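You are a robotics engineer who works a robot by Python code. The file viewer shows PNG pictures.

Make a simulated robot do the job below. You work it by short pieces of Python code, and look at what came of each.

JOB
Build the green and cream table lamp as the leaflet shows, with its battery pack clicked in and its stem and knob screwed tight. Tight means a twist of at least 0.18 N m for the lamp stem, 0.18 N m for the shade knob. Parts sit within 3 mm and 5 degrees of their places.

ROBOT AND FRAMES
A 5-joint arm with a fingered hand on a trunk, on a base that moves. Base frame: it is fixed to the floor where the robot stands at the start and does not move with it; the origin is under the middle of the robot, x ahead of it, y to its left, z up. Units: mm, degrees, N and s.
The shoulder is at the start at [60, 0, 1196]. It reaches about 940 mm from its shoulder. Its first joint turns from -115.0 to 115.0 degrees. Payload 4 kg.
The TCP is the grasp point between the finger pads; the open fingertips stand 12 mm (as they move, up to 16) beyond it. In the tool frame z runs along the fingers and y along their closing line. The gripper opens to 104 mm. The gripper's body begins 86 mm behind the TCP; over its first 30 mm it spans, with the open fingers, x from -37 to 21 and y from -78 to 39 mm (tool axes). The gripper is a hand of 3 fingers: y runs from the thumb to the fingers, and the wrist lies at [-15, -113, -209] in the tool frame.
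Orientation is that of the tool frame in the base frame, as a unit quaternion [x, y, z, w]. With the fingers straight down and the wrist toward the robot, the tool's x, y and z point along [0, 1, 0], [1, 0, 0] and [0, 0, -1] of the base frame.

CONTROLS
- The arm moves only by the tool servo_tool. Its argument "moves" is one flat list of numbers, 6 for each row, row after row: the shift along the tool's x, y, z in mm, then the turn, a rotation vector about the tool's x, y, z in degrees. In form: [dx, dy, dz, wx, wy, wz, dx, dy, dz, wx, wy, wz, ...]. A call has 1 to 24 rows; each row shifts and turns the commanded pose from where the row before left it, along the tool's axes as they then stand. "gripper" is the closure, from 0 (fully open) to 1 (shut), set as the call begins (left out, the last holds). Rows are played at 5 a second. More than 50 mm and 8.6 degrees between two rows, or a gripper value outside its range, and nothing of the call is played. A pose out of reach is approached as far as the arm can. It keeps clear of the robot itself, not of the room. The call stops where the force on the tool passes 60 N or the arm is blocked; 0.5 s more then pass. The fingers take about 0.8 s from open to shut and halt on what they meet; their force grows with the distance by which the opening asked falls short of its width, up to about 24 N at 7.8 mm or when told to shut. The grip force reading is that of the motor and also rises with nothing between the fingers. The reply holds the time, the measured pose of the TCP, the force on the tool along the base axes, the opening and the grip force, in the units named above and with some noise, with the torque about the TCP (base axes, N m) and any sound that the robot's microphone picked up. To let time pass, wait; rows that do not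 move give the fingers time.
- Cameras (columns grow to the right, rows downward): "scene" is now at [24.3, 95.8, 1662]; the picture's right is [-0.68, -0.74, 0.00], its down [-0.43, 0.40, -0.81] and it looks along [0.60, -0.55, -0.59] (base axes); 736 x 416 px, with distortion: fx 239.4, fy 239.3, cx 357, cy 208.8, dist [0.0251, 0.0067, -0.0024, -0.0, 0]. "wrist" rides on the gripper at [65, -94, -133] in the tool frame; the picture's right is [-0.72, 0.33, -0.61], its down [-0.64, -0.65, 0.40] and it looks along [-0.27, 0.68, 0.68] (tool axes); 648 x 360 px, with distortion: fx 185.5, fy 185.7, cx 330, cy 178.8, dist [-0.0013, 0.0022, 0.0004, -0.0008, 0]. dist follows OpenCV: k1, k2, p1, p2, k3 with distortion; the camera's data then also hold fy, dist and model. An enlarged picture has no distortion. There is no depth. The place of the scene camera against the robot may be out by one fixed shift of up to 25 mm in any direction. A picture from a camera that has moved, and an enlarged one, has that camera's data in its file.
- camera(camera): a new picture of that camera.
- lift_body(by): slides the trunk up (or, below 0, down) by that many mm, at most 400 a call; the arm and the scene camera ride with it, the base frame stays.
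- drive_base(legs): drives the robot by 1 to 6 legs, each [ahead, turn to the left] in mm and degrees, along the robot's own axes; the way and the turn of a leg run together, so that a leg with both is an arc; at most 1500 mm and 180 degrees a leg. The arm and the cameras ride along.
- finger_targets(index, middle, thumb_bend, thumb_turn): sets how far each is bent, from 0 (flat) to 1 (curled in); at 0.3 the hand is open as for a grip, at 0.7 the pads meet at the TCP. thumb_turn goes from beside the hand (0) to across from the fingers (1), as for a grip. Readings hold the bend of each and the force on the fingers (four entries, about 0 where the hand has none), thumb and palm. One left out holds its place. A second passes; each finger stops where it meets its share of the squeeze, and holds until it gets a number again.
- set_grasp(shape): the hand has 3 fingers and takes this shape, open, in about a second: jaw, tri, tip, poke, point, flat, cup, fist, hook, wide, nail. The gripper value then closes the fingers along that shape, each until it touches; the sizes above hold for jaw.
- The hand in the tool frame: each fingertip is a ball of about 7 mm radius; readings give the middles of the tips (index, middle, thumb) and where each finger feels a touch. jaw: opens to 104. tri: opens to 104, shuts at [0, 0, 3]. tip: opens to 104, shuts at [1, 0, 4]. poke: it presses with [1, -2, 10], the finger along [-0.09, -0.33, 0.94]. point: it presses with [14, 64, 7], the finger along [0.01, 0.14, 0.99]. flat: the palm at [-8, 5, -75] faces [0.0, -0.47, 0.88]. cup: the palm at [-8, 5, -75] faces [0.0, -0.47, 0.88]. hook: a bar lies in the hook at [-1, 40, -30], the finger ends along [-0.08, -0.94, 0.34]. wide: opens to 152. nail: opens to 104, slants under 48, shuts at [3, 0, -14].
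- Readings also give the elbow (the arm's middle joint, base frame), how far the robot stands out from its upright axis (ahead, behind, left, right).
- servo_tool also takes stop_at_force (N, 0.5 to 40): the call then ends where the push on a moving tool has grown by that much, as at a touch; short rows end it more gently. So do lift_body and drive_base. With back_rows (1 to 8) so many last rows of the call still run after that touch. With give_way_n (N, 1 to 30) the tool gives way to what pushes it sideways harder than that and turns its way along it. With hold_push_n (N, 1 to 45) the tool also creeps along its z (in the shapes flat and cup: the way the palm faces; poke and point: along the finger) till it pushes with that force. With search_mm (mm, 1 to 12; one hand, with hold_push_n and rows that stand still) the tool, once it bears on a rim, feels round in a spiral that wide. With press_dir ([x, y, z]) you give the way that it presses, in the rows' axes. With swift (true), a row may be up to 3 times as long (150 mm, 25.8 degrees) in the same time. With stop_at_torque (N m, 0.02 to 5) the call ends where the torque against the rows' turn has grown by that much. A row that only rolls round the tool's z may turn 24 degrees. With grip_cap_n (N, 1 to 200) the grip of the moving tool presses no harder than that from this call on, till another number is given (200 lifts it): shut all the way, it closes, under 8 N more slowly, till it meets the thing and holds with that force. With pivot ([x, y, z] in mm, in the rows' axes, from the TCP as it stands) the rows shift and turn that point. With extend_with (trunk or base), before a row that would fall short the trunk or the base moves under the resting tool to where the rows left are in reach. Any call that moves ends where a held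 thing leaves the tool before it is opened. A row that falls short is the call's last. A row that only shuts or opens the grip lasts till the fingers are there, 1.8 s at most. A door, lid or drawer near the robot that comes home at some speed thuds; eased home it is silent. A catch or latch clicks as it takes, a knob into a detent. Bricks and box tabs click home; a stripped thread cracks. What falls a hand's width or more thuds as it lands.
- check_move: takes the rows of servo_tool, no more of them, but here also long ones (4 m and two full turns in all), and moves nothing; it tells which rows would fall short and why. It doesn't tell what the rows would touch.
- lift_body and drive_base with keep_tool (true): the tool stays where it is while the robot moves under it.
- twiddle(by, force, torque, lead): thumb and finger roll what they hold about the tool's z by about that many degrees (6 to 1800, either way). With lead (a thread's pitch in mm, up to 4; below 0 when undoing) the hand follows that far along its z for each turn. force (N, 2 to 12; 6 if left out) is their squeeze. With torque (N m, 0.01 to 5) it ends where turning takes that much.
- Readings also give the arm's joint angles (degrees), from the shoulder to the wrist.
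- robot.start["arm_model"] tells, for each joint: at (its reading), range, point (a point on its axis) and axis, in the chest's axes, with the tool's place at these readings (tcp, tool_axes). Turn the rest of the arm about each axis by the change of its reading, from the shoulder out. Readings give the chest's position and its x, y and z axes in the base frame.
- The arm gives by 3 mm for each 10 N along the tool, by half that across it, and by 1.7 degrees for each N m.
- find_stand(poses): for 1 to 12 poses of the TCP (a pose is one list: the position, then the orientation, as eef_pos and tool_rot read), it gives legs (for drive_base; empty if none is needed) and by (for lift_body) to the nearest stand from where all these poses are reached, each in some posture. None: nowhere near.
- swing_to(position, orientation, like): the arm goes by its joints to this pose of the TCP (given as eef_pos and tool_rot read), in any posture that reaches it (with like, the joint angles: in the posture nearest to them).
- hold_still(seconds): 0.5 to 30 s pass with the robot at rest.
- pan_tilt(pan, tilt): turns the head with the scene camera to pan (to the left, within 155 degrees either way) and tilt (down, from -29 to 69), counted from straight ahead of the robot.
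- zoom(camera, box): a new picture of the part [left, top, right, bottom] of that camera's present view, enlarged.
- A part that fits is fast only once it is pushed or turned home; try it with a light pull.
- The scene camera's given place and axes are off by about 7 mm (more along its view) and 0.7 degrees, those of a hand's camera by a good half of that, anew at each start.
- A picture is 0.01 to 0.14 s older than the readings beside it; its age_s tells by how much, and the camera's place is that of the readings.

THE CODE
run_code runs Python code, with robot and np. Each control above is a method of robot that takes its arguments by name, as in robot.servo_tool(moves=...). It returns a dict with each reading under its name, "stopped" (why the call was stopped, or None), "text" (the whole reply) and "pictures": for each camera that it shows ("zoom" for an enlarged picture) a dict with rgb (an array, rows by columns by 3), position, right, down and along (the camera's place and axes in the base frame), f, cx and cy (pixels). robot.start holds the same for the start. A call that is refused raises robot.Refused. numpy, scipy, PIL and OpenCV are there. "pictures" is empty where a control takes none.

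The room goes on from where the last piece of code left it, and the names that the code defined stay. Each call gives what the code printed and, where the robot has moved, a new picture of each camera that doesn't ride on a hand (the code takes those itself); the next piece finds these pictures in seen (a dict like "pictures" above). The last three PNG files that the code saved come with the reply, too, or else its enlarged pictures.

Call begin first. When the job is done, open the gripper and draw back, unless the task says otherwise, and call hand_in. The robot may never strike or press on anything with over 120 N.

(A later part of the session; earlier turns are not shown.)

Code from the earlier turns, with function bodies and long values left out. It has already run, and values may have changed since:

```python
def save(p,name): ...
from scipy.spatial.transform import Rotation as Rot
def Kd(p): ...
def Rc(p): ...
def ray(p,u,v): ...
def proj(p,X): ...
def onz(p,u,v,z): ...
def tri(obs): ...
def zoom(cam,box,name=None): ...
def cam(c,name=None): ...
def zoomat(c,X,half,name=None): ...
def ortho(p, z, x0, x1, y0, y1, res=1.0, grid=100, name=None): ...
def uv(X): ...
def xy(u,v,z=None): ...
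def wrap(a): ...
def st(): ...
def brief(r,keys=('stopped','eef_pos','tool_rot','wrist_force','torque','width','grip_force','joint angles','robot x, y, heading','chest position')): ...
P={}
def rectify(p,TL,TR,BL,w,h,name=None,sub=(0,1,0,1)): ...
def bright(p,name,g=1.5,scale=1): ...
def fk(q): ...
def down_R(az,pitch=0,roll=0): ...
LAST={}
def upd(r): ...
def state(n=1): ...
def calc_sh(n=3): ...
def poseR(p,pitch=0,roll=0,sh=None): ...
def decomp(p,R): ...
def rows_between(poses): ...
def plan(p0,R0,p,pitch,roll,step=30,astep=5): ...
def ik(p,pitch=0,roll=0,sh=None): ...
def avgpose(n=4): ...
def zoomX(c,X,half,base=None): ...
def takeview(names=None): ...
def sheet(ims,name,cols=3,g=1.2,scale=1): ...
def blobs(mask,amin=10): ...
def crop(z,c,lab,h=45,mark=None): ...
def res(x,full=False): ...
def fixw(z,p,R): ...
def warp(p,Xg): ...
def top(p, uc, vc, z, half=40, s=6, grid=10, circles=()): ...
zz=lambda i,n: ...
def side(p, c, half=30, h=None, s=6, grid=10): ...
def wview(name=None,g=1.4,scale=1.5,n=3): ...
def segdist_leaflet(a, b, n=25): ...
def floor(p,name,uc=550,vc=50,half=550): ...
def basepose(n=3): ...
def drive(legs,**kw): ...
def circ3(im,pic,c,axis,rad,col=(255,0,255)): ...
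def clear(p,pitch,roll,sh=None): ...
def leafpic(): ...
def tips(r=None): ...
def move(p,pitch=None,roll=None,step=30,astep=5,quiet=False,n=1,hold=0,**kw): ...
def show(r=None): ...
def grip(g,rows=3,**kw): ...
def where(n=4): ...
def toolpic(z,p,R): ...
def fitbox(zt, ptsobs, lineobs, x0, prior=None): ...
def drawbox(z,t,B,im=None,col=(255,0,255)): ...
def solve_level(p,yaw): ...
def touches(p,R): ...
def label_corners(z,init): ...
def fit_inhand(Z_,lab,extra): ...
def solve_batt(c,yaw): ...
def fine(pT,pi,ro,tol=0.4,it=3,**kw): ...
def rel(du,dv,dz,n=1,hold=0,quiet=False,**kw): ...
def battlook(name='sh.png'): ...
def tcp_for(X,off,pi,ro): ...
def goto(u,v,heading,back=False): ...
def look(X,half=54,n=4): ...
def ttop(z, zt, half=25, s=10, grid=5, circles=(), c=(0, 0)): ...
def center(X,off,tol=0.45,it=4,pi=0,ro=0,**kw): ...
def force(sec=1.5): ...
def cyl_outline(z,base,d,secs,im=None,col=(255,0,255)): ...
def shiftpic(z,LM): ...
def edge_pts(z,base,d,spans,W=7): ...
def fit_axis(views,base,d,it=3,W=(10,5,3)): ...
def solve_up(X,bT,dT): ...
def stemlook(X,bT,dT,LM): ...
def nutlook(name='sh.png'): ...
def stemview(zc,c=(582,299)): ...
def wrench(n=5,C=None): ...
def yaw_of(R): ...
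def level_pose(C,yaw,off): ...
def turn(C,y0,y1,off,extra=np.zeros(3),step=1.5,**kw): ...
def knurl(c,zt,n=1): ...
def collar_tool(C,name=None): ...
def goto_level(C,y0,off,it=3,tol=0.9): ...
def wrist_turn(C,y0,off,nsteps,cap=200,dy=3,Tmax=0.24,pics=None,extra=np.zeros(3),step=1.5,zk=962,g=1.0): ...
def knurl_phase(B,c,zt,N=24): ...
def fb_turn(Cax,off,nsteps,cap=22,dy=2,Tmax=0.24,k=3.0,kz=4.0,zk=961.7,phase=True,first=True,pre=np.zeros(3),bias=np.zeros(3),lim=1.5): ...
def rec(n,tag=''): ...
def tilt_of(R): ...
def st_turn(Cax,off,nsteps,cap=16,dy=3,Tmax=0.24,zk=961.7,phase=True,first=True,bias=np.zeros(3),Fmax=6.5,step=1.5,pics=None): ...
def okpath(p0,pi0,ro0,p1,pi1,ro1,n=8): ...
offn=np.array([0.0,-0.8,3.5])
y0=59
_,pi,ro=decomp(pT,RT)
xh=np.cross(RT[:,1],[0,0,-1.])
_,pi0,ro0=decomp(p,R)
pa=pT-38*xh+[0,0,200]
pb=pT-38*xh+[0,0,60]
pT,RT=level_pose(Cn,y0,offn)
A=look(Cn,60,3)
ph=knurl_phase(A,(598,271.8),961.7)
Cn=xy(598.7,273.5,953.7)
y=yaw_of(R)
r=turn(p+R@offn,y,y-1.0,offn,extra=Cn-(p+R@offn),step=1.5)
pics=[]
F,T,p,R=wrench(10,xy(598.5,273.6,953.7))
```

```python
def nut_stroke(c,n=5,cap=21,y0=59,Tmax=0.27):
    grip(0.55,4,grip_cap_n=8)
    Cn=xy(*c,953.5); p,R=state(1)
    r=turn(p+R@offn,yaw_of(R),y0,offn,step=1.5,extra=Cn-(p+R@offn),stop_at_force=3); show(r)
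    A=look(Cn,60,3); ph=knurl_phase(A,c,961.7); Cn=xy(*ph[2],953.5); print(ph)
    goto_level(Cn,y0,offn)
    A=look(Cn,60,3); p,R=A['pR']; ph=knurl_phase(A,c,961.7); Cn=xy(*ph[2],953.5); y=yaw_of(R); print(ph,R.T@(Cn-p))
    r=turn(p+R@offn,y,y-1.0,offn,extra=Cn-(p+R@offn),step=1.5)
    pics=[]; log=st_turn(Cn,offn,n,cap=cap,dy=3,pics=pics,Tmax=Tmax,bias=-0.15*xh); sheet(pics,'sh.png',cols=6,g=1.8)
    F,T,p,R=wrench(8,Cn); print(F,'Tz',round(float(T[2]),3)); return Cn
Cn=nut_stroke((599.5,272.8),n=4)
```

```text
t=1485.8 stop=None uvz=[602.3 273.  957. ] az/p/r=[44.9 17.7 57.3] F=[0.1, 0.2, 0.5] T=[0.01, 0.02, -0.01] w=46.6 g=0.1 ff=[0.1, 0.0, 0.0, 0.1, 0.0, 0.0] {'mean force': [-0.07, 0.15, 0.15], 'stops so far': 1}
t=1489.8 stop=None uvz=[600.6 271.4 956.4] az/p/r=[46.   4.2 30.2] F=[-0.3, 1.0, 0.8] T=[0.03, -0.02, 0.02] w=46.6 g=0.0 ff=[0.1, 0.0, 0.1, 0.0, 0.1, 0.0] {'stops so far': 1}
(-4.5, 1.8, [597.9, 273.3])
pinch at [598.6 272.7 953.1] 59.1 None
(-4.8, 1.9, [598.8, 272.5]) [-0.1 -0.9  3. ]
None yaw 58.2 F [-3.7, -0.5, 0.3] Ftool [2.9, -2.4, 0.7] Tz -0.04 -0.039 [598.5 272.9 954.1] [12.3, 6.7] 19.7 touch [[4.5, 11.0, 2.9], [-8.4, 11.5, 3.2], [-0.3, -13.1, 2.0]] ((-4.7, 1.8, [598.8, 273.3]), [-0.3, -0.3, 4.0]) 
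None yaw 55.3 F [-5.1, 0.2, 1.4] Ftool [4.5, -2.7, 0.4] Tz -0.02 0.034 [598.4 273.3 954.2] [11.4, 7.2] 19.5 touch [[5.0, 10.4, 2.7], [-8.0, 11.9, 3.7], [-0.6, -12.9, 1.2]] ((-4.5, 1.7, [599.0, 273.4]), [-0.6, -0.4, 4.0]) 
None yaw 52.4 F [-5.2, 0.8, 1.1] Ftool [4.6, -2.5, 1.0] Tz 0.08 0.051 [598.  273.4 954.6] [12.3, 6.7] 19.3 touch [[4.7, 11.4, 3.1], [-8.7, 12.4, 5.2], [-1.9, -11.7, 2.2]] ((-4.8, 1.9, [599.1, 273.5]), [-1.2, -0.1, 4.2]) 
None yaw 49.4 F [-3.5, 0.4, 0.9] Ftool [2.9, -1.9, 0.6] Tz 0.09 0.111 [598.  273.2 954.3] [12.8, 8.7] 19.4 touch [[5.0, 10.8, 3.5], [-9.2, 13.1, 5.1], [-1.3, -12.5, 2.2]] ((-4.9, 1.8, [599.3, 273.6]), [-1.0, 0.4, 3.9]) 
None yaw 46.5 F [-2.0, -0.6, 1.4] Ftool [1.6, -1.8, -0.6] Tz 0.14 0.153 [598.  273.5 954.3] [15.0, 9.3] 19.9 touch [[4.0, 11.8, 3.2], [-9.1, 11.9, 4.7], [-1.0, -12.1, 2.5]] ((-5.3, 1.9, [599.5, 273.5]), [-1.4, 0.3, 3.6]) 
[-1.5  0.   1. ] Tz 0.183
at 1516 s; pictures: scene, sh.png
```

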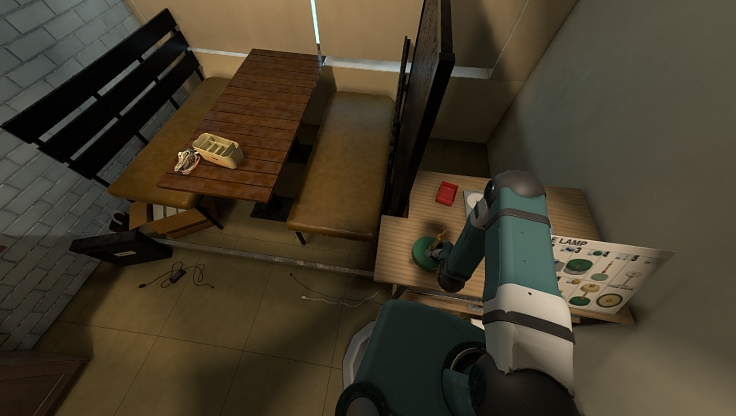

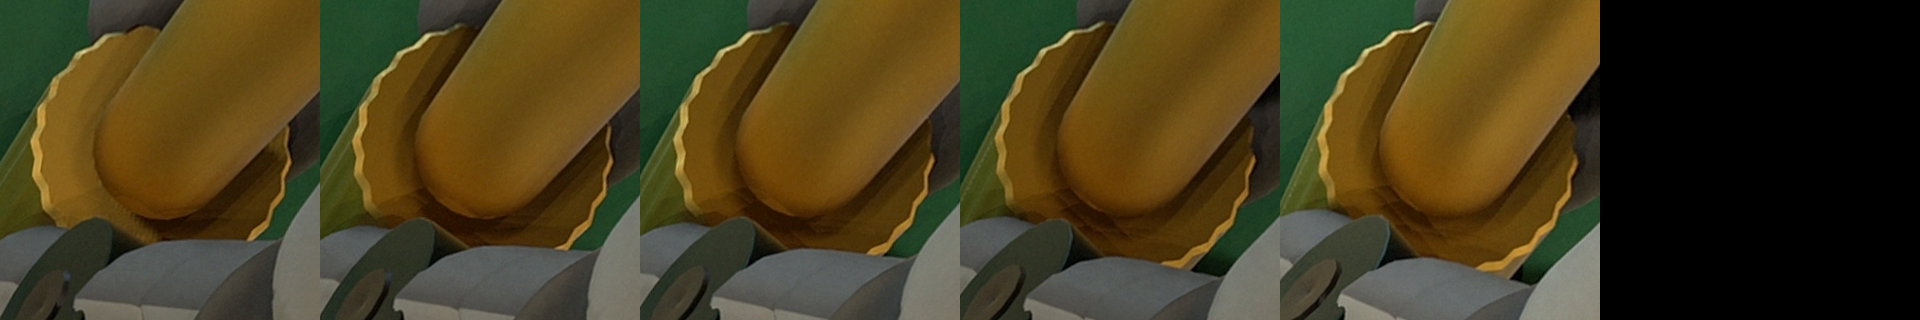

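```python
def report(Cax,zk=961.7,n=4):
    F,T,p,R=wrench(n,Cax); B=fixw(zoomX('wrist',np.array([Cax[0],Cax[1],zk]),54),p,R); ph=knurl_phase(B,tuple(uv(Cax)[:2]),zk)
    print('yaw %.1f'%yaw_of(R),'Ftool',(R.T@xy(*F)).round(1).tolist(),'Tz %.3f'%T[2],LAST['finger forces'],LAST['fingertips'],ph,(R.T@(xy(*ph[2],Cax[2])-p)).round(1).tolist(),LAST.get('heard',''))
    return F,T
Cn=xy(599.3,273.5,953.5)
log=st_turn(Cn,offn,1,cap=21,dy=3,first=False,Tmax=0.27,bias=-0.3*xh)
for tt in [0.99,0.98,0.97,0.96]:
    r=upd(robot.finger_targets(thumb_turn=tt)); F,T=report(Cn)
    if T[2]>0.25 or np.linalg.norm(F[:2])>5: break
```

```text
None yaw 46.5 F [-1.1, 0.5, 0.9] Ftool [1.4, -0.4, -0.2] Tz 0.20 0.205 [597.7 273.9 954.1] [14.5, 9.0] 19.3 touch [[3.3, 11.8, 1.7], [-8.9, 11.9, 4.1], [0.1, -11.8, 2.4]] ((-5.4, 1.7, [599.5, 273.6]), [-1.6, 0.2, 3.3]) 
None yaw 43.5 F [-3.4, 1.7, 2.0] Ftool [4.1, -1.3, 0.5] Tz 0.26 0.217 [597.4 274.5 954.1] [15.5, 7.9] 19.8 touch [[4.6, 12.4, 2.2], [-9.0, 11.5, 4.0], [-0.2, -13.6, 2.3]] ((7.2, 1.8, [598.9, 274.2]), [-1.3, 0.1, 3.2]) 
yaw 43.5 Ftool [-0.0, -1.9, -0.2] Tz 0.206 [11.2, 7.0, 0.0, 0.1, 16.7, 0.0] [[7.1, 15.0, 3.9], [-11.2, 15.5, 3.3], [1.9, -15.9, 3.3]] (7.0, 1.8, [599.8, 273.5]) [-0.0, 0.0, 2.7] 
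yaw 43.5 Ftool [5.0, -2.5, 3.4] Tz 0.134 [8.6, 6.2, 0.0, 0.0, 14.0, 0.0] [[7.2, 14.0, 4.0], [-10.5, 14.8, 3.3], [11.1, -14.9, 3.5]] (5.8, 1.0, [598.5, 274.7]) [-0.2, -1.2, 4.1]
at 1525 s; pictures: scene, 2401_zoom.png, 2408_zoom.png, 2415_zoom.png
```

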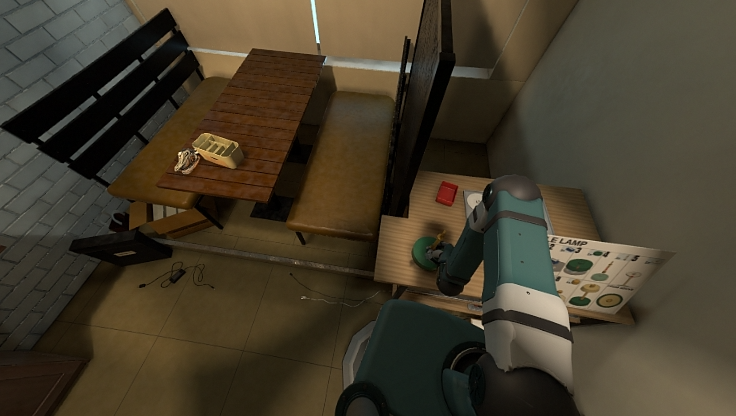

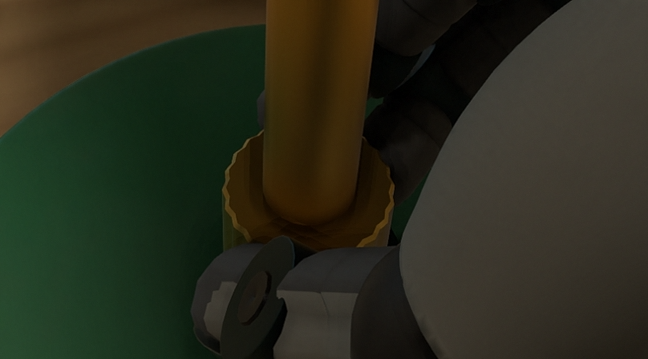

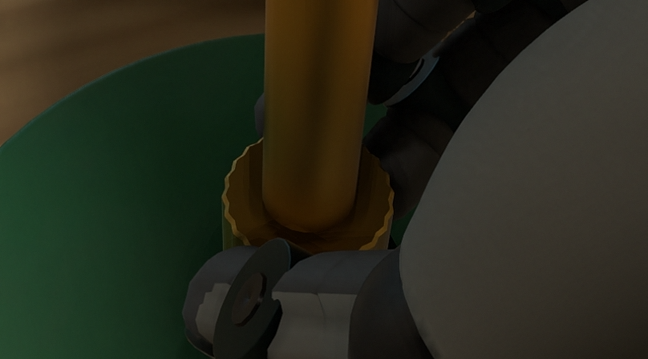

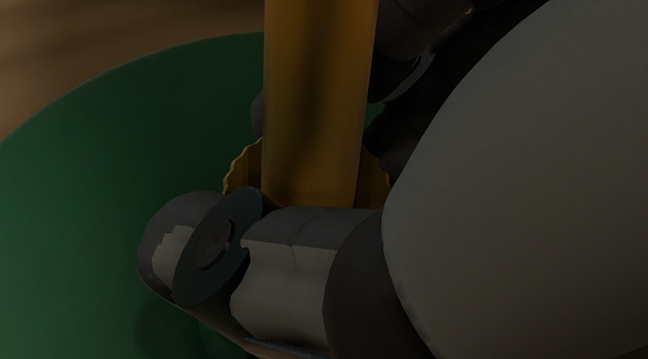

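```python
grip(0.5,4,grip_cap_n=8); print(LAST['fingertips'])
p,R=state(1); _,pi,ro=decomp(p,R); xh2=np.cross(R[:,1],[0,0,-1.])
r=move(p-20*xh2+[0,0,14],pi,ro,step=5,stop_at_force=3); assert not r['stopped']
r=move(p-45*xh2+[0,0,70],6,35,step=8,astep=4,stop_at_force=3); assert not r['stopped']
A=look(xy(599,273.5,990),80,3); print(knurl_phase(A,(599,273.5),961.7))
p,R=state(1); _,pi,ro=decomp(p,R); p1=xy(650,270,1175); print(okpath(p,pi,ro,p1,0,0))
r=move(p1,0,0,step=12,astep=4,stop_at_force=4)
B=look(xy(599,273.5,1000),110,3)
sheet([A,B],'sh2.png',cols=2,g=1.7,scale=1.2)
print(P.keys())
```

```text
t=1526.8 stop=None uvz=[601.7 270.7 956.3] az/p/r=[44.9 12.9 50.8] F=[0.1, 0.0, 0.8] T=[0.04, 0.04, -0.01] w=52.1 g=0.1 ff=[0.0, 0.1, 0.0, 0.0, 0.0, 0.0] {'mean force': [-0.84, 1.33, 0.0], 'stops so far': 1}
[[6.2, 33.4, 4.2], [-11.2, 32.9, 4.5], [0.7, -34.4, 2.8]]
t=1529.2 stop=None uvz=[615.  257.9 970.1] az/p/r=[43.  13.2 51. ] F=[-0.7, -0.3, 0.5] T=[-0.02, 0.02, -0.01] w=52.1 g=0.0 ff=[0.0, 0.0, 0.1, 0.0, 0.1, 0.0] {'stops so far': 1}
t=1532.7 stop=None uvz=[ 632.9  238.1 1025.6] az/p/r=[40.2  5.8 35. ] F=[-0.7, 0.5, 0.5] T=[-0.01, -0.03, 0.01] w=52.1 g=0.0 ff=[0.1, 0.0, 0.0, 0.1, 0.1, 0.0] {'stops so far': 1}
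(7.5, 1.7, [599.6, 273.6])
(array([ 34., 132., -63.]), array([ 68., 138., -29.]))
t=1541.9 stop=None uvz=[ 650.3  269.6 1176.5] az/p/r=[41.3  0.2  0. ] F=[0.3, 0.5, 0.1] T=[0.05, 0.01, -0.03] w=52.1 g=0.0 ff=[0.0, 0.0, 0.0, 0.0, 0.0, 0.0] {'stops so far': 1}
dict_keys(['white', 'green', 'red', 'tabNR', 'tabNL', 'notch', 'tray', 'lBL', 'lback', 'lTL', 'lTR', 'lBR', 'stemtop', 'stud', 'knob', 'cream', 'collar', 'batt', 'padA', 'padB', 'boss', 'nuttop'])
at 1543 s; pictures: scene, sh2.png
```

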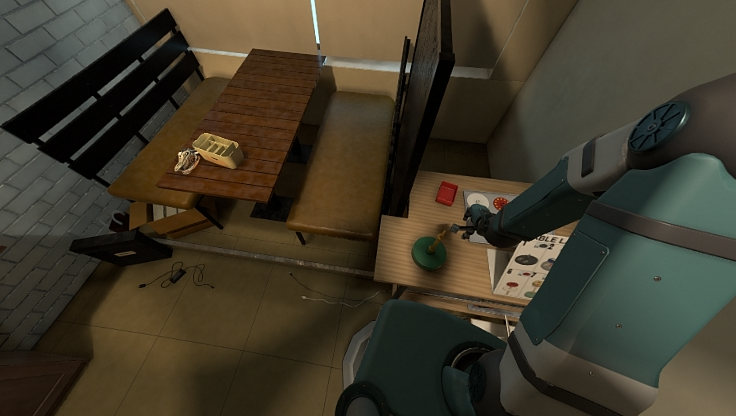

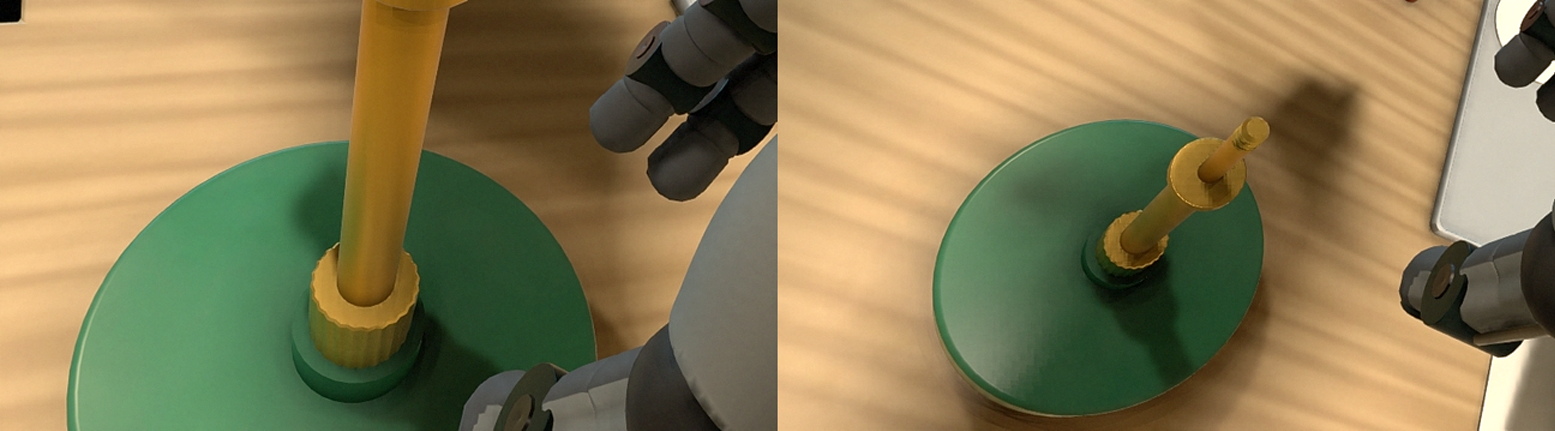

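```python
for shz in [1416,1440,1467]:
    sh=xy(636.5,67.7,shz)
    for nm,q in [('white',(837.5,579.3,897)),('red',(948.6,581.4,898)),('cream',(1024,474,932)),('knob',(1032.7,571.8,896))]:
        o=[]
        for dz in [0,60,150,300]:
            p_=xy(q[0],q[1],q[2]+dz); s=ik(p_,0,0,sh); c=clear(p_,0,0,sh)
            o.append((None if s is None else int(s['D']),None if c is None else int(c)))
        print(shz,nm,o)
c,h=drive([[120,0]]); print(uv(np.array(LAST['eef_pos'])))
c,h=drive([[100,0]]); print(uv(np.array(LAST['eef_pos'])))
```

```text
1416 white [(534, 118), (502, 128), (464, 158), (436, 213)]
1416 red [(576, 101), (547, 127), (512, 160), (487, 216)]
1416 cream [(525, 34), (496, 50), (464, 92), (448, 136)]
1416 knob [(612, 86), (584, 119), (551, 156), (527, 210)]
1440 white [(549, 118), (514, 128), (473, 158), (437, 213)]
1440 red [(590, 101), (558, 127), (520, 160), (488, 216)]
1440 cream [(538, 34), (507, 50), (471, 92), (447, 136)]
1440 knob [(624, 85), (594, 120), (558, 156), (528, 210)]
1467 white [(565, 118), (529, 128), (484, 158), (440, 213)]
1467 red [(605, 100), (572, 127), (530, 160), (491, 216)]
1467 cream [(553, 34), (520, 50), (481, 92), (448, 136)]
1467 knob [(639, 84), (607, 120), (568, 156), (531, 210)]
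drive None 1.6s [ 592.9  -86.2 1467.2] 74.3 sh [ 609.1  -28.5 1467.2] {'stops so far': 1}
[ 680.8  384.5 1176.7]
drive None 1.3s [ 620.7    9.8 1467.6] 74.3 sh [ 636.9   67.6 1467.6] {'stops so far': 1}
[ 710.   481.9 1177.4]
at 1549 s; pictures: scene
```

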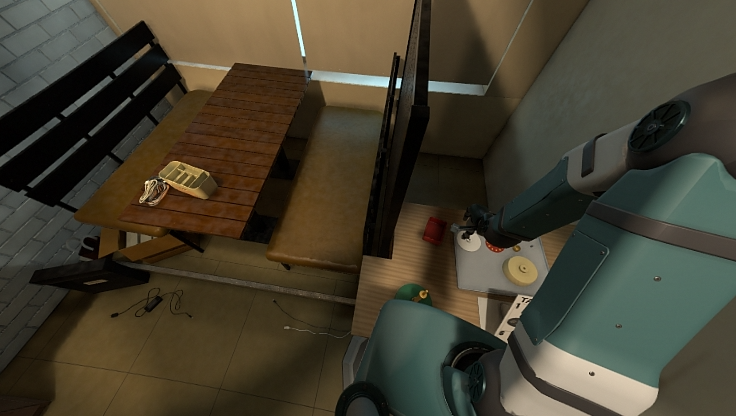

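```python
grip(0.62,2)
r=move(xy(835,578,1080),0,0,step=25,stop_at_force=None) if False else move(xy(835,578,1080),0,0,step=25)
r=move(xy(836,578,950),0,0,step=20,stop_at_force=3)
A=look(xy(837.5,579.3,895),70,3); p,R=A['pR']; print(uv(p))
W=look(xy(900,560,895),200,1)
sheet([A,top(A,837.5,579.3,898,20,9,5),W,top(A,837.5,579.3,889,60,3,10)],'sh2.png',cols=2,g=1.2,scale=1.2)
```

```text
t=1551.2 stop=None uvz=[ 708.4  482.6 1176.3] az/p/r=[41.7  0.2  0.3] F=[-0.5, -0.7, -0.2] T=[0.0, 0.0, -0.01] w=40.1 g=0.1 ff=[0.1, 0.0, 0.1, 0.0, 0.0, 0.0] {'mean force': [0.1, -0.15, 0.08], 'stops so far': 1}
t=1553.8 stop=None uvz=[ 835.6  577.5 1078.6] az/p/r=[30.7 -0.5 -0.1] F=[0.2, 0.4, -0.3] T=[0.03, 0.04, 0.02] w=40.4 g=0.1 ff=[0.1, 0.0, 0.0, 0.0, 0.1, 0.1] {'stops so far': 1}
t=1559.9 stop=None uvz=[836.6 579.  951.5] az/p/r=[30.6 -0.   0. ] F=[-0.6, -1.4, -0.8] T=[0.01, 0.02, 0.02] w=40.4 g=0.1 ff=[0.1, 0.0, 0.0, 0.1, 0.0, 0.0] {'stops so far': 1}
[836.6 579.1 951.7]
at 1562 s; pictures: scene, sh2.png
```

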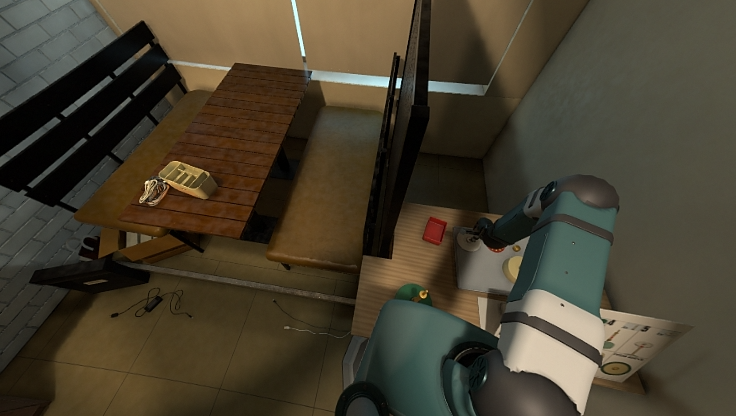

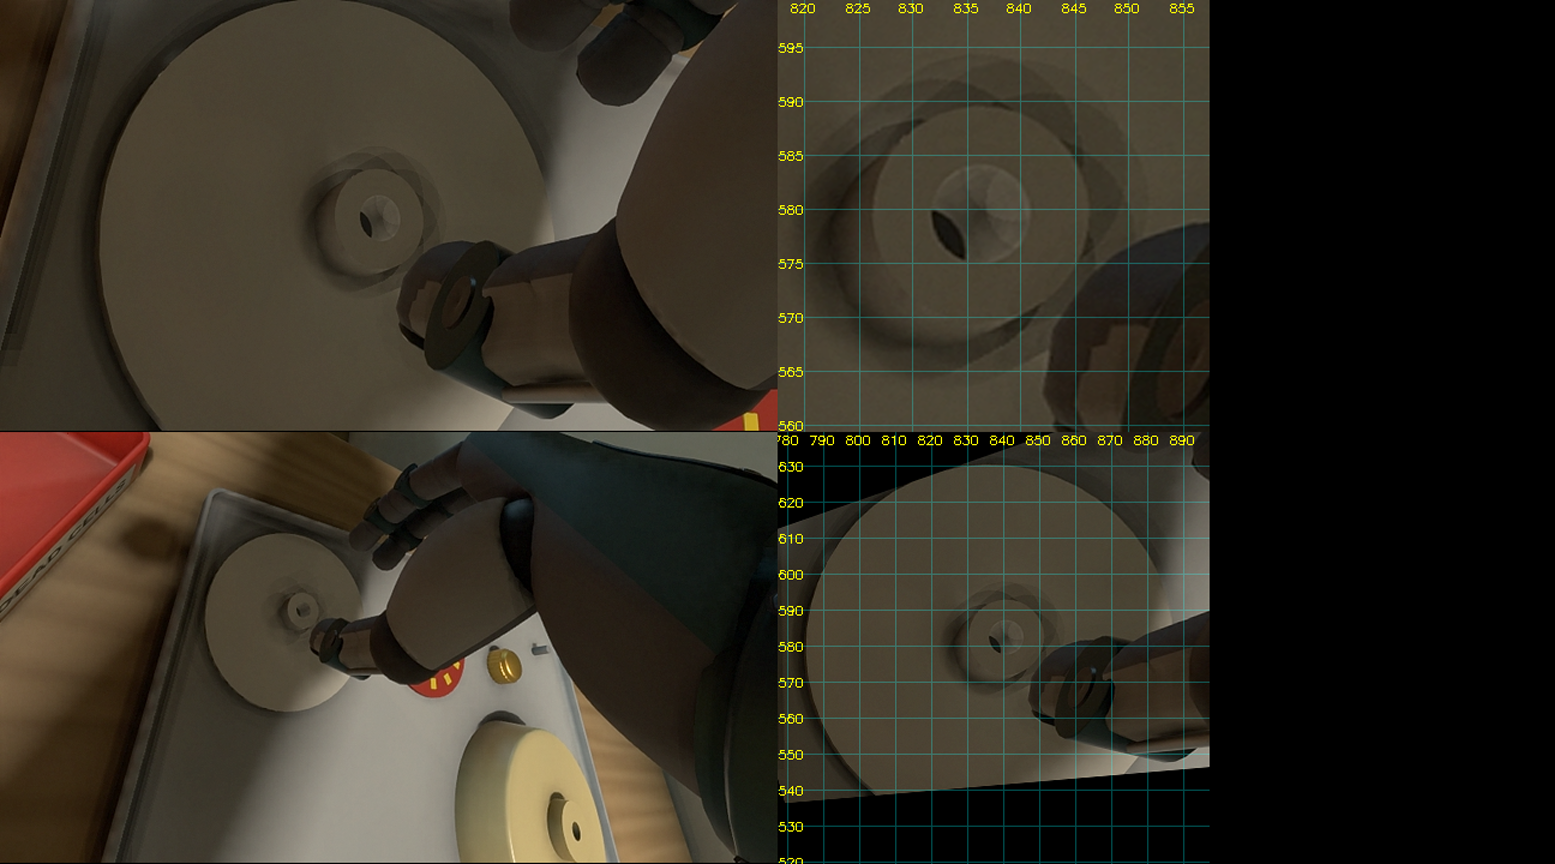

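```python
def align(X,off,it=3,tol=0.8,pi=0,ro=0,**kw):
    for i in range(it):
        p,R=state(3); e=X-(p+R@off)
        if np.abs(uv(e)).max()<tol: break
        r=move(tcp_for(X,off,pi,ro),pi,ro,step=4,quiet=True,n=2,stop_at_force=3)
        if r['stopped']: show(r)
    p,R=state(2); print('at',uv(p+R@off),np.round(decomp(p,R),1)); return p,R
offh=np.array([-1.5,-0.8,0.0])
grip(0.68,2)
move(tcp_for(xy(836.3,579.6,912),offh,0,0),0,0,step=10,stop_at_force=3)
align(xy(836.3,579.6,906),offh)
A=look(xy(836.3,579.6,895),54,2); p,R=A['pR']
im1=ttop(A,(R.T@(xy(836.3,579.6,898)-p))[2],22,9)
for k in range(9):
    r=rel(0,0,-1.2,n=1,quiet=True); F=force(0.5); print(LAST['eef_pos'][2],F,LAST['finger forces'])
    if F[2]>1.2: break
sheet([im1,top(A,836.3,579.6,898,22,9,5)],'sh.png',cols=2,g=1.5)
```

```text
t=1563.1 stop=None uvz=[836.7 579.1 951.7] az/p/r=[30.6 -0.   0. ] F=[0.1, 0.0, -0.1] T=[0.01, 0.01, 0.0] w=34.8 g=0.1 ff=[0.0, 0.0, 0.0, 0.0, 0.0, 0.0] {'mean force': [-0.15, 0.08, -0.12], 'stops so far': 1}
t=1565.7 stop=None uvz=[834.8 580.8 911. ] az/p/r=[30.9  0.1  0.2] F=[0.8, 0.5, 0.2] T=[0.0, 0.0, 0.0] w=34.8 g=0.0 ff=[0.0, 0.0, 0.1, 0.0, 0.0, 0.0] {'stops so far': 1}
at [837.  580.1 905.7] [30.8  0.1  0.2]
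904.1 [-0.3 -0.   0.2] [0.1, 0.0, 0.0, 0.0, 0.1, 0.0]
902.4 [0.1 0.  0.1] [0.1, 0.0, 0.1, 0.0, 0.0, 0.2]
902.3 [ 0.5 -0.1 -0.2] [0.0, 0.0, 0.0, 0.0, 0.1, 0.0]
900.5 [0.1 0.1 0.6] [0.0, 0.1, 0.0, 0.1, 0.0, 0.0]
900.5 [ 0.3 -0.2 -0.3] [0.0, 0.0, 0.0, 0.0, 0.0, 0.1]
900.1 [ 0.3 -0.2  0.9] [0.4, 0.1, 0.0, 0.0, 0.6, 0.1]
900.2 [0.7 0.2 4.3] [0.1, 0.0, 0.1, 0.0, 4.6, 0.0]
at 1586 s; pictures: scene, sh.png
```

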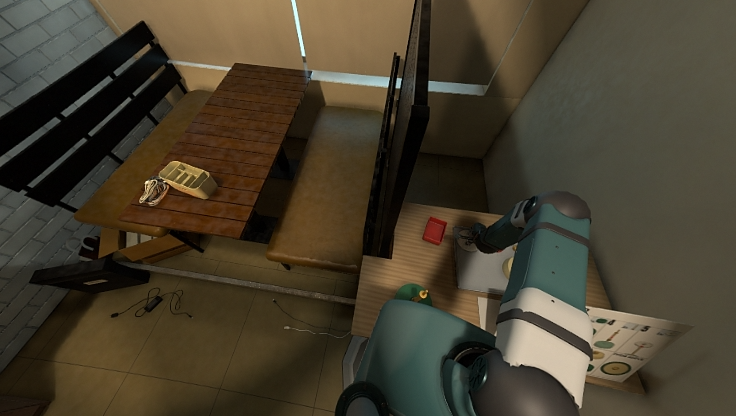

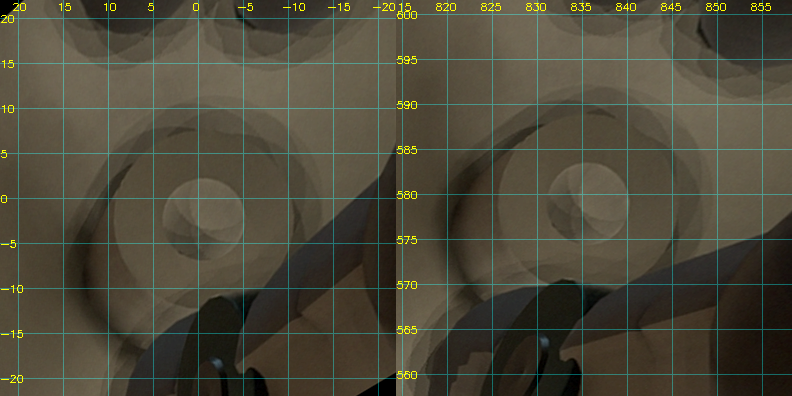

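```python
rel(0,0,1.0,n=1,quiet=True); print(force(0.5))
r=upd(robot.servo_tool(moves=[0.]*6*9,gripper=1.0,grip_cap_n=6)); show(r); print(LAST['fingertips'],force(1))
r=rel(0,0,24,n=6); print(force(1),LAST['fingertips'],LAST.get('touch'))
A=look(xy(836,579.6,920),75,3); p,R=A['pR']
S=zoomX('scene',xy(836,579.6,920),40)
sheet([A,ttop(A,2.2,22,9),S,ttop(A,11.2,60,3.3,10,circles=[(-1.5,-1.5,50)])],'sh.png',cols=2,g=1.5)
```

```text
[0.1 0.4 3.2]
t=1589.8 stop=None uvz=[835.4 581.7 899. ] az/p/r=[30.8  0.1  0.2] F=[0.0, 1.4, 1.8] T=[-0.02, 0.03, 0.02] w=12.3 g=5.8 ff=[4.2, 2.6, 0.0, 0.0, 7.8, 0.0] {'mean force': [0.25, 0.27, 3.25], 'touch': [[2.5, 8.6, 3.9], [-8.2, 9.7, 4.9], [1.5, -10.8, 6.7]], 'stops so far': 1}
[[5.6, 12.4, 4.3], [-10.3, 14.0, 3.8], [0.1, -14.3, 3.3]] [0.2 0.5 2.5]
t=1592.9 stop=None uvz=[835.4 581.3 921.8] az/p/r=[30.8 -0.2 -0.2] F=[-0.3, 1.4, 1.1] T=[-0.03, 0.02, 0.01] w=12.4 g=6.1 ff=[3.6, 2.7, 0.1, 0.1, 5.5, 0.0] {'touch': [[2.2, 8.3, 3.6], [-8.5, 9.9, 3.6], [0.0, -9.3, 2.9]], 'stops so far': 1}
[-0.1 -0.2 -0.6] [[5.6, 12.4, 4.3], [-11.0, 13.2, 3.6], [0.1, -14.3, 3.3]] [[2.0, 7.7, 4.0], [-7.7, 10.2, 3.4], [-1.0, -8.6, 2.6]]
at 1595 s; pictures: scene, sh.png
```

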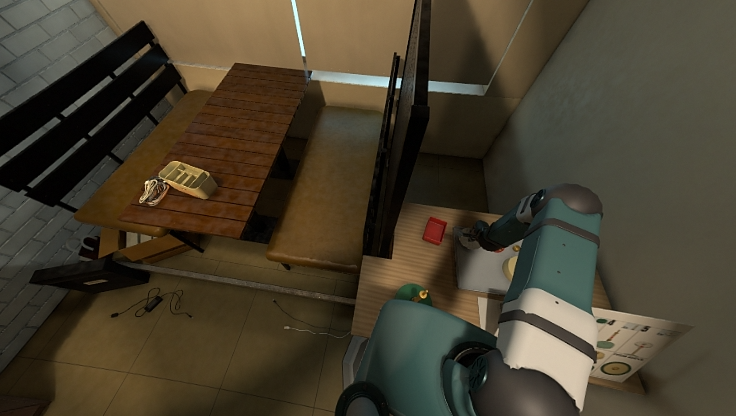

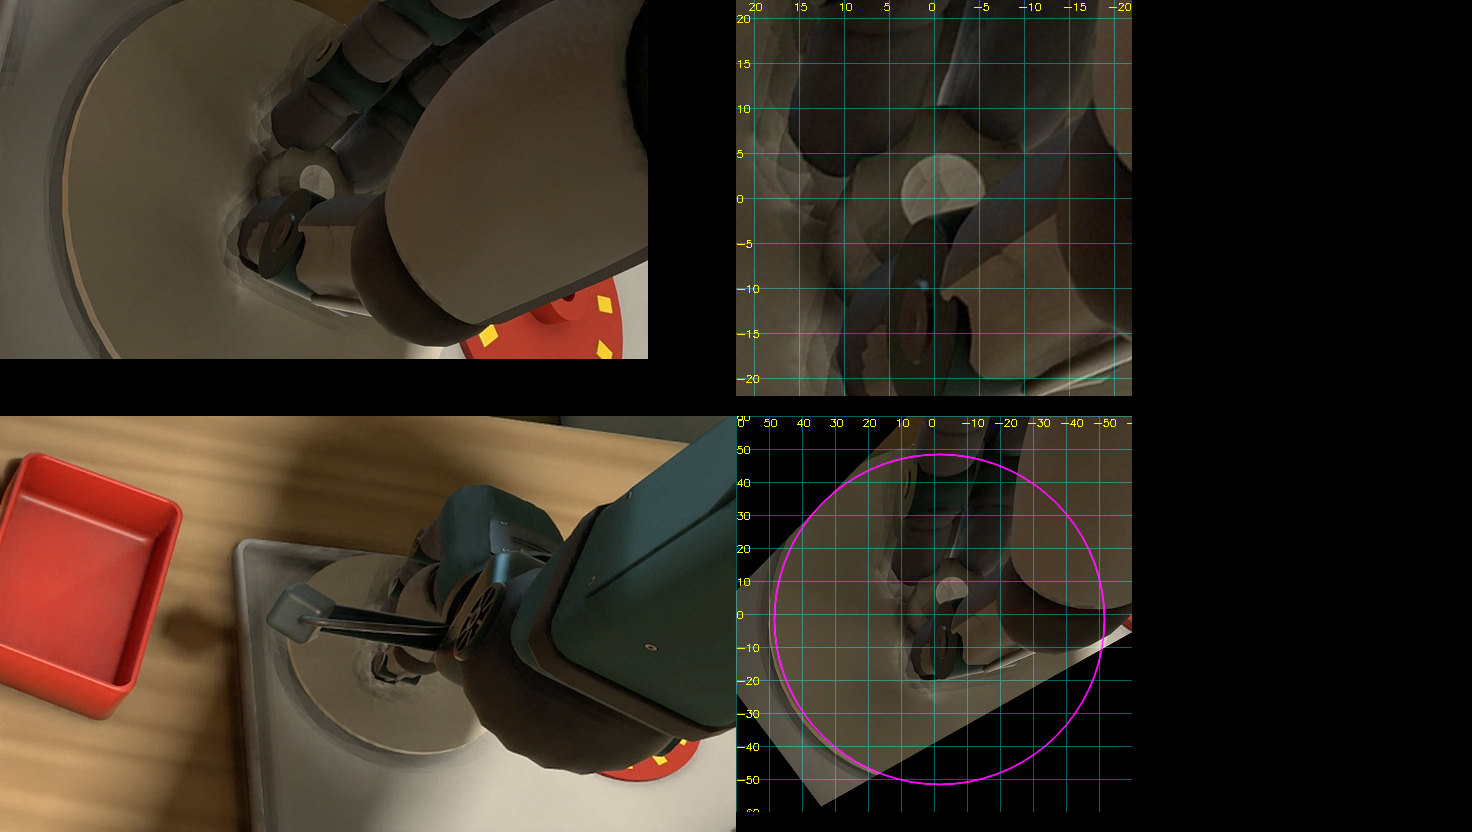

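```python
move(xy(830,575,1020),0,0,step=15,quiet=True)
r=move(xy(712,482,1185),0,0,step=18); assert not r['stopped']
drive([[-110,0]]); drive([[-110,0]])
print(force(1),LAST['fingertips'],LAST.get('touch'))
LAMP=np.array([599.3,273.5])
move(xy(668,300,1165),0,0,step=10)
A=look(xy(*LAMP,1100),110,3); p,R=A['pR']; B=fixw(zoomX('wrist',xy(*LAMP,1120),54),p,R); H=fixw(zoomX('wrist',p,54),p,R)
sheet([A,top(B,*LAMP,1124.5,15,12,5),top(A,*LAMP,1075.5,20,9,5),ttop(H,1.8,20,9)],'sh.png',cols=2,g=1.5)
```

```text
t=1601.3 stop=None uvz=[ 710.4  481.4 1184.4] az/p/r=[41.4  0.4  0.2] F=[0.1, -0.9, -0.4] T=[-0.03, -0.01, -0.02] w=11.9 g=6.2 ff=[3.3, 3.1, 0.1, 0.0, 5.3, 0.0] {'touch': [[3.0, 7.9, 3.9], [-7.1, 10.1, 3.8], [0.8, -8.2, 2.7]], 'stops so far': 1}
drive None 1.5s [ 591.1  -95.5 1466.7] 74.3 sh [ 607.3  -37.8 1466.7] {'touch': [[2.8, 7.5, 3.9], [-6.5, 10.2, 4.1], [-0.4, -8.1, 3.4]], 'stops so far': 1}
drive None 1.6s [ 560.7 -199.3 1467.4] 74.2 sh [ 577.  -141.6 1467.4] {'touch': [[2.2, 7.9, 2.7], [-6.7, 9.3, 3.7], [0.7, -8.3, 3.0]], 'stops so far': 1}
[-0.1 -0.  -0.3] [[5.6, 12.4, 4.3], [-11.0, 13.2, 3.6], [0.1, -14.3, 3.3]] [[3.3, 8.2, 3.7], [-7.0, 10.0, 3.9], [0.5, -8.9, 3.3]]
t=1610.2 stop=None uvz=[ 669.2  299.7 1165.4] az/p/r=[39.7  0.2 -0.5] F=[-0.4, 0.4, -0.3] T=[-0.04, 0.02, 0.0] w=11.2 g=6.4 ff=[3.1, 3.5, 0.0, 0.0, 5.4, 0.0] {'touch': [[1.2, 8.4, 4.1], [-7.7, 10.5, 3.5], [0.2, -7.8, 3.8]], 'stops so far': 1}
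at 1612 s; pictures: scene, sh.png
```

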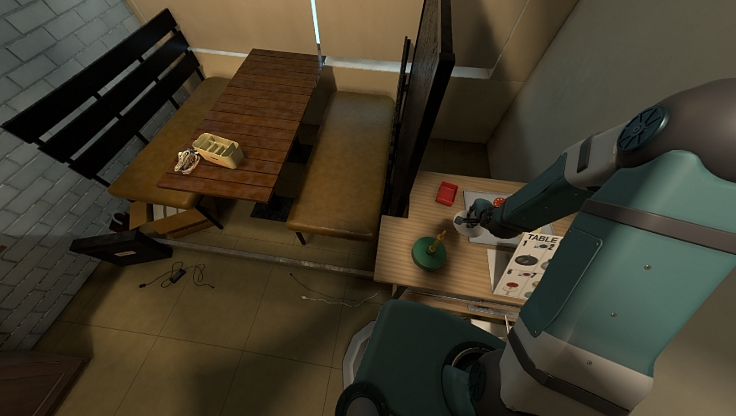

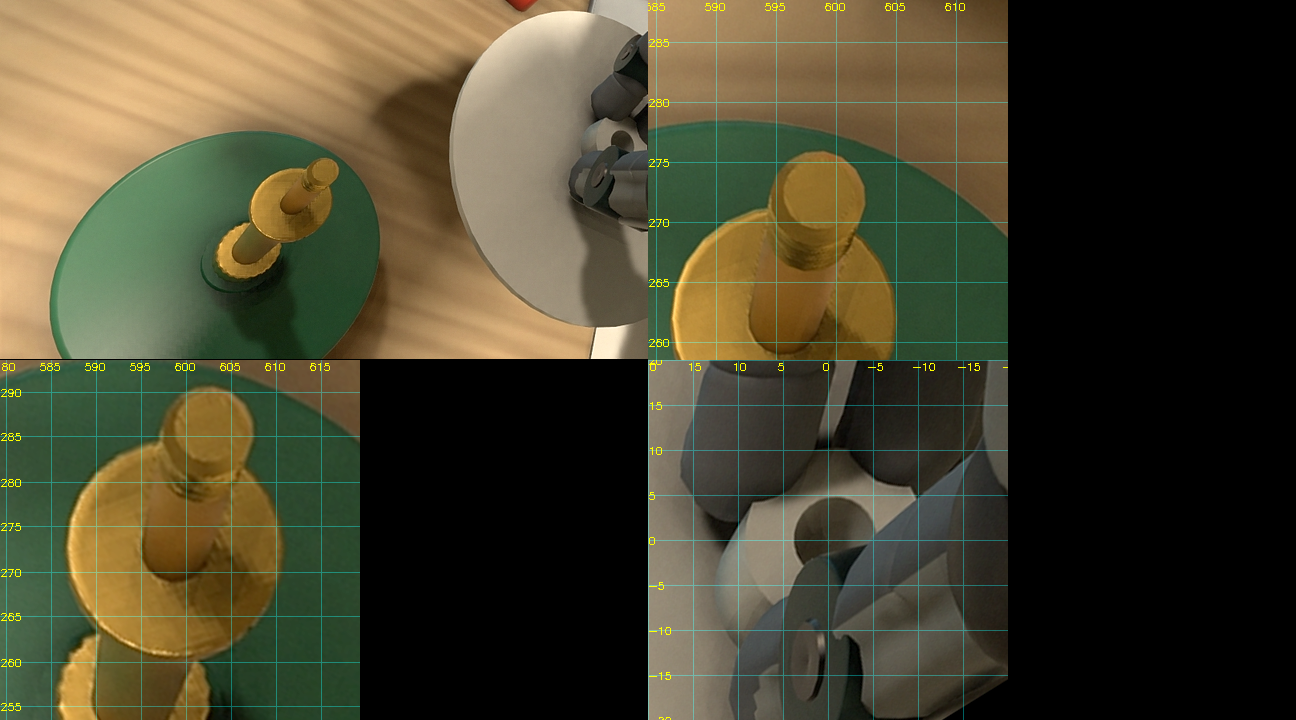

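```python
print(knurl_phase(fixw(zoomX('wrist',xy(*LAMP,960),54),p,R),tuple(LAMP),961.7))
LAMP=np.array([598.8,272.7]); offd=np.array([-0.8,0.2,14.8])
move(tcp_for(xy(*LAMP,1145),offd,0,0),0,0,step=10,stop_at_force=3)
align(xy(*LAMP,1129),offd,tol=0.7,it=4)
B=look(xy(*LAMP,965),54,3); p,R=B['pR']; ph=knurl_phase(B,tuple(LAMP),961.7); print(ph,uv(p+R@offd))
A=fixw(zoomX('wrist',xy(*LAMP,1080),90),p,R); S=zoomX('scene',xy(*LAMP,1110),35)
sheet([A,top(B,*LAMP,961.7,20,9,5),S],'sh.png',cols=2,g=1.5)
```

```text
(7.2, 1.7, [599.6, 272.1])
t=1615.7 stop=None uvz=[ 599.7  272.9 1160.1] az/p/r=[48.3 -0.   0.1] F=[-0.3, 0.0, -0.8] T=[0.0, 0.0, 0.03] w=10.5 g=5.6 ff=[3.3, 3.4, 0.0, 0.0, 5.4, 0.0] {'touch': [[3.3, 8.1, 4.1], [-6.3, 10.6, 3.3], [0.3, -8.2, 3.3]], 'stops so far': 1}
at [ 598.3  272.4 1128.6] [48.6 -0.1  0. ]
(7.4, 1.8, [597.7, 270.3]) [ 598.3  272.4 1128.6]
at 1630 s; pictures: scene, sh.png
```

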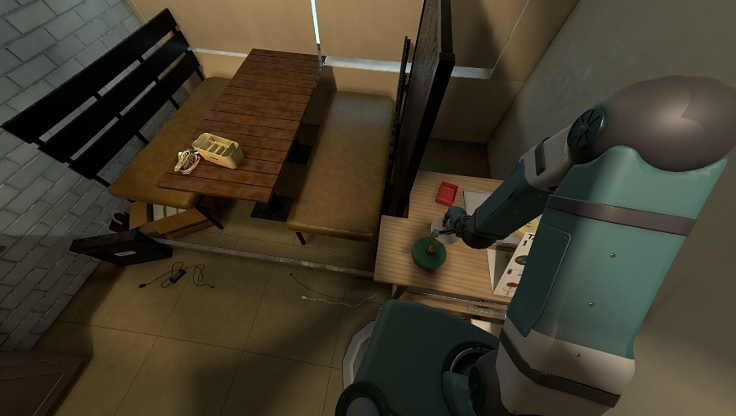

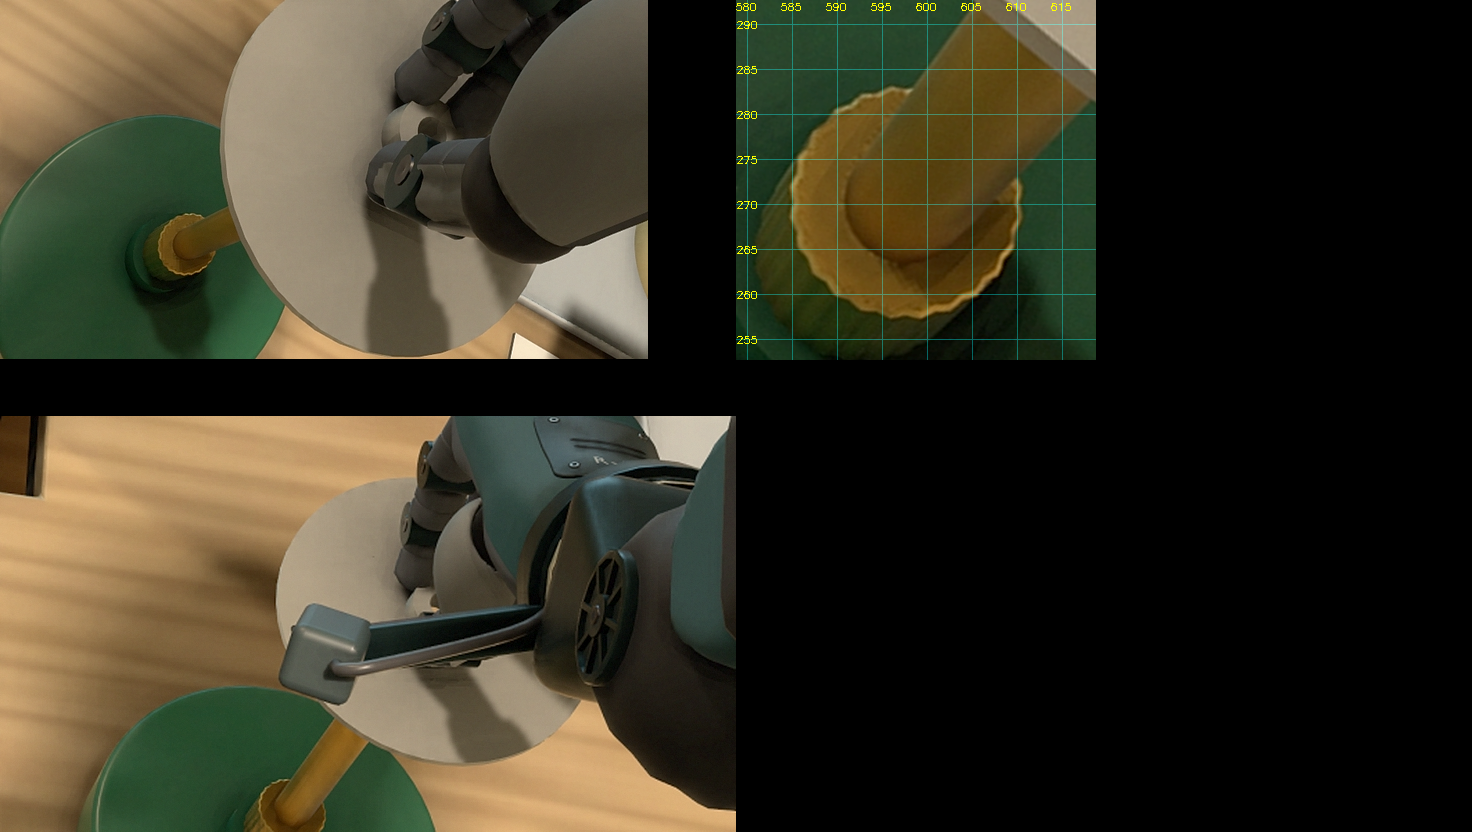

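```python
def descend(off,zend,dz=1.5,Fstop=1.5,d0=(0,0),nmax=40):
    for k in range(nmax):
        r=rel(*(d0 if k==0 else (0,0)),-dz,n=1,quiet=True); F=force(0.5); p=np.array(LAST['eef_pos']); R=Rot.from_quat(LAST['tool_rot']).as_matrix(); q=uv(p+R@off)
        print(q,F,LAST['finger forces'],r['stopped'],r.get('heard',''))
        if np.linalg.norm(F)>Fstop or q[2]<zend: break
    return q,F
descend(offd,1116,d0=(-0.6,-1.0))
```

```text
[ 597.9  273.1 1128.3] [-0.2  0.4 -0.1] [3.3, 3.4, 0.0, 0.0, 5.5, 0.0] None 
[ 598.8  273.7 1125. ] [-0.1  0.1 -0.6] [3.4, 3.4, 0.1, 0.0, 5.4, 0.0] None 
[ 597.6  273.1 1125.1] [ 0.3 -0.7  0.1] [3.5, 3.5, 0.0, 0.0, 5.6, 0.0] None 
[ 599.5  272.7 1123.8] [-0.  -1.1  1.3] [3.3, 3.3, 0.0, 0.0, 7.0, 0.0] None
at 1636 s; pictures: scene
```

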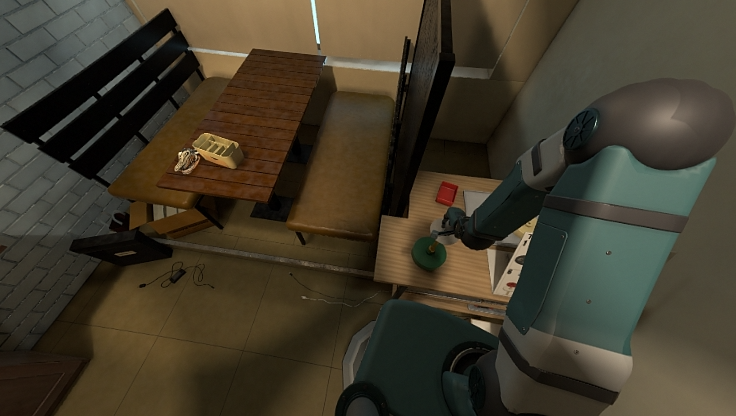

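```python
def insert(off,zend,dz=1.5,Fz=2.5,nmax=40,k=1.5):
    F=force(0.5); stuck=0
    for i in range(nmax):
        e=np.clip(F[:2]/k,-1,1)*(np.abs(F[:2])>0.55); z=-dz if F[2]<Fz*0.6 else 0
        r=rel(e[0],e[1],z,n=1,quiet=True); F=force(0.5); p=np.array(LAST['eef_pos']); R=Rot.from_quat(LAST['tool_rot']).as_matrix(); q=uv(p+R@off)
        print(q,F,LAST['finger forces'],r['stopped'],r.get('heard',''))
        stuck=stuck+1 if F[2]>=Fz*0.6 else 0
        if np.linalg.norm(F)>6 or q[2]<zend or stuck>=3: break
    return q,F
insert(offd,1113)
```

```text
[ 599.5  272.7 1123.8] [-0.5 -1.3  1.8] [3.2, 3.1, 0.0, 0.1, 7.0, 0.0] None 
[ 597.2  272.  1120.9] [-0.1 -0.1 -0.8] [3.4, 3.3, 0.0, 0.0, 5.5, 0.0] None 
[ 598.5  270.6 1121.1] [-0.1 -0.1 -0.3] [3.4, 3.4, 0.0, 0.1, 5.5, 0.0] None 
[ 598.   272.4 1119.5] [-0.4 -0.1 -0.5] [3.5, 3.3, 0.1, 0.0, 5.6, 0.0] None 
[ 598.9  271.9 1117.4] [ 0.1 -0.  -0.1] [3.4, 3.3, 0.1, 0.0, 5.5, 0.1] None 
[ 597.7  272.9 1117. ] [-0.2 -0.  -0.3] [3.5, 3.5, 0.0, 0.0, 5.4, 0.0] None 
[ 598.8  271.8 1115.2] [ 0.2 -0.2 -0.3] [3.4, 3.4, 0.0, 0.0, 5.5, 0.1] None 
[ 597.1  272.8 1114.4] [-0.7 -0.1 -0.8] [3.4, 3.3, 0.0, 0.0, 5.6, 0.0] None 
[ 597.2  273.3 1111.7] [-0.2 -0.  -0.7] [3.4, 3.2, 0.0, 0.0, 5.5, 0.1] None
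at 1650 s; pictures: scene
```

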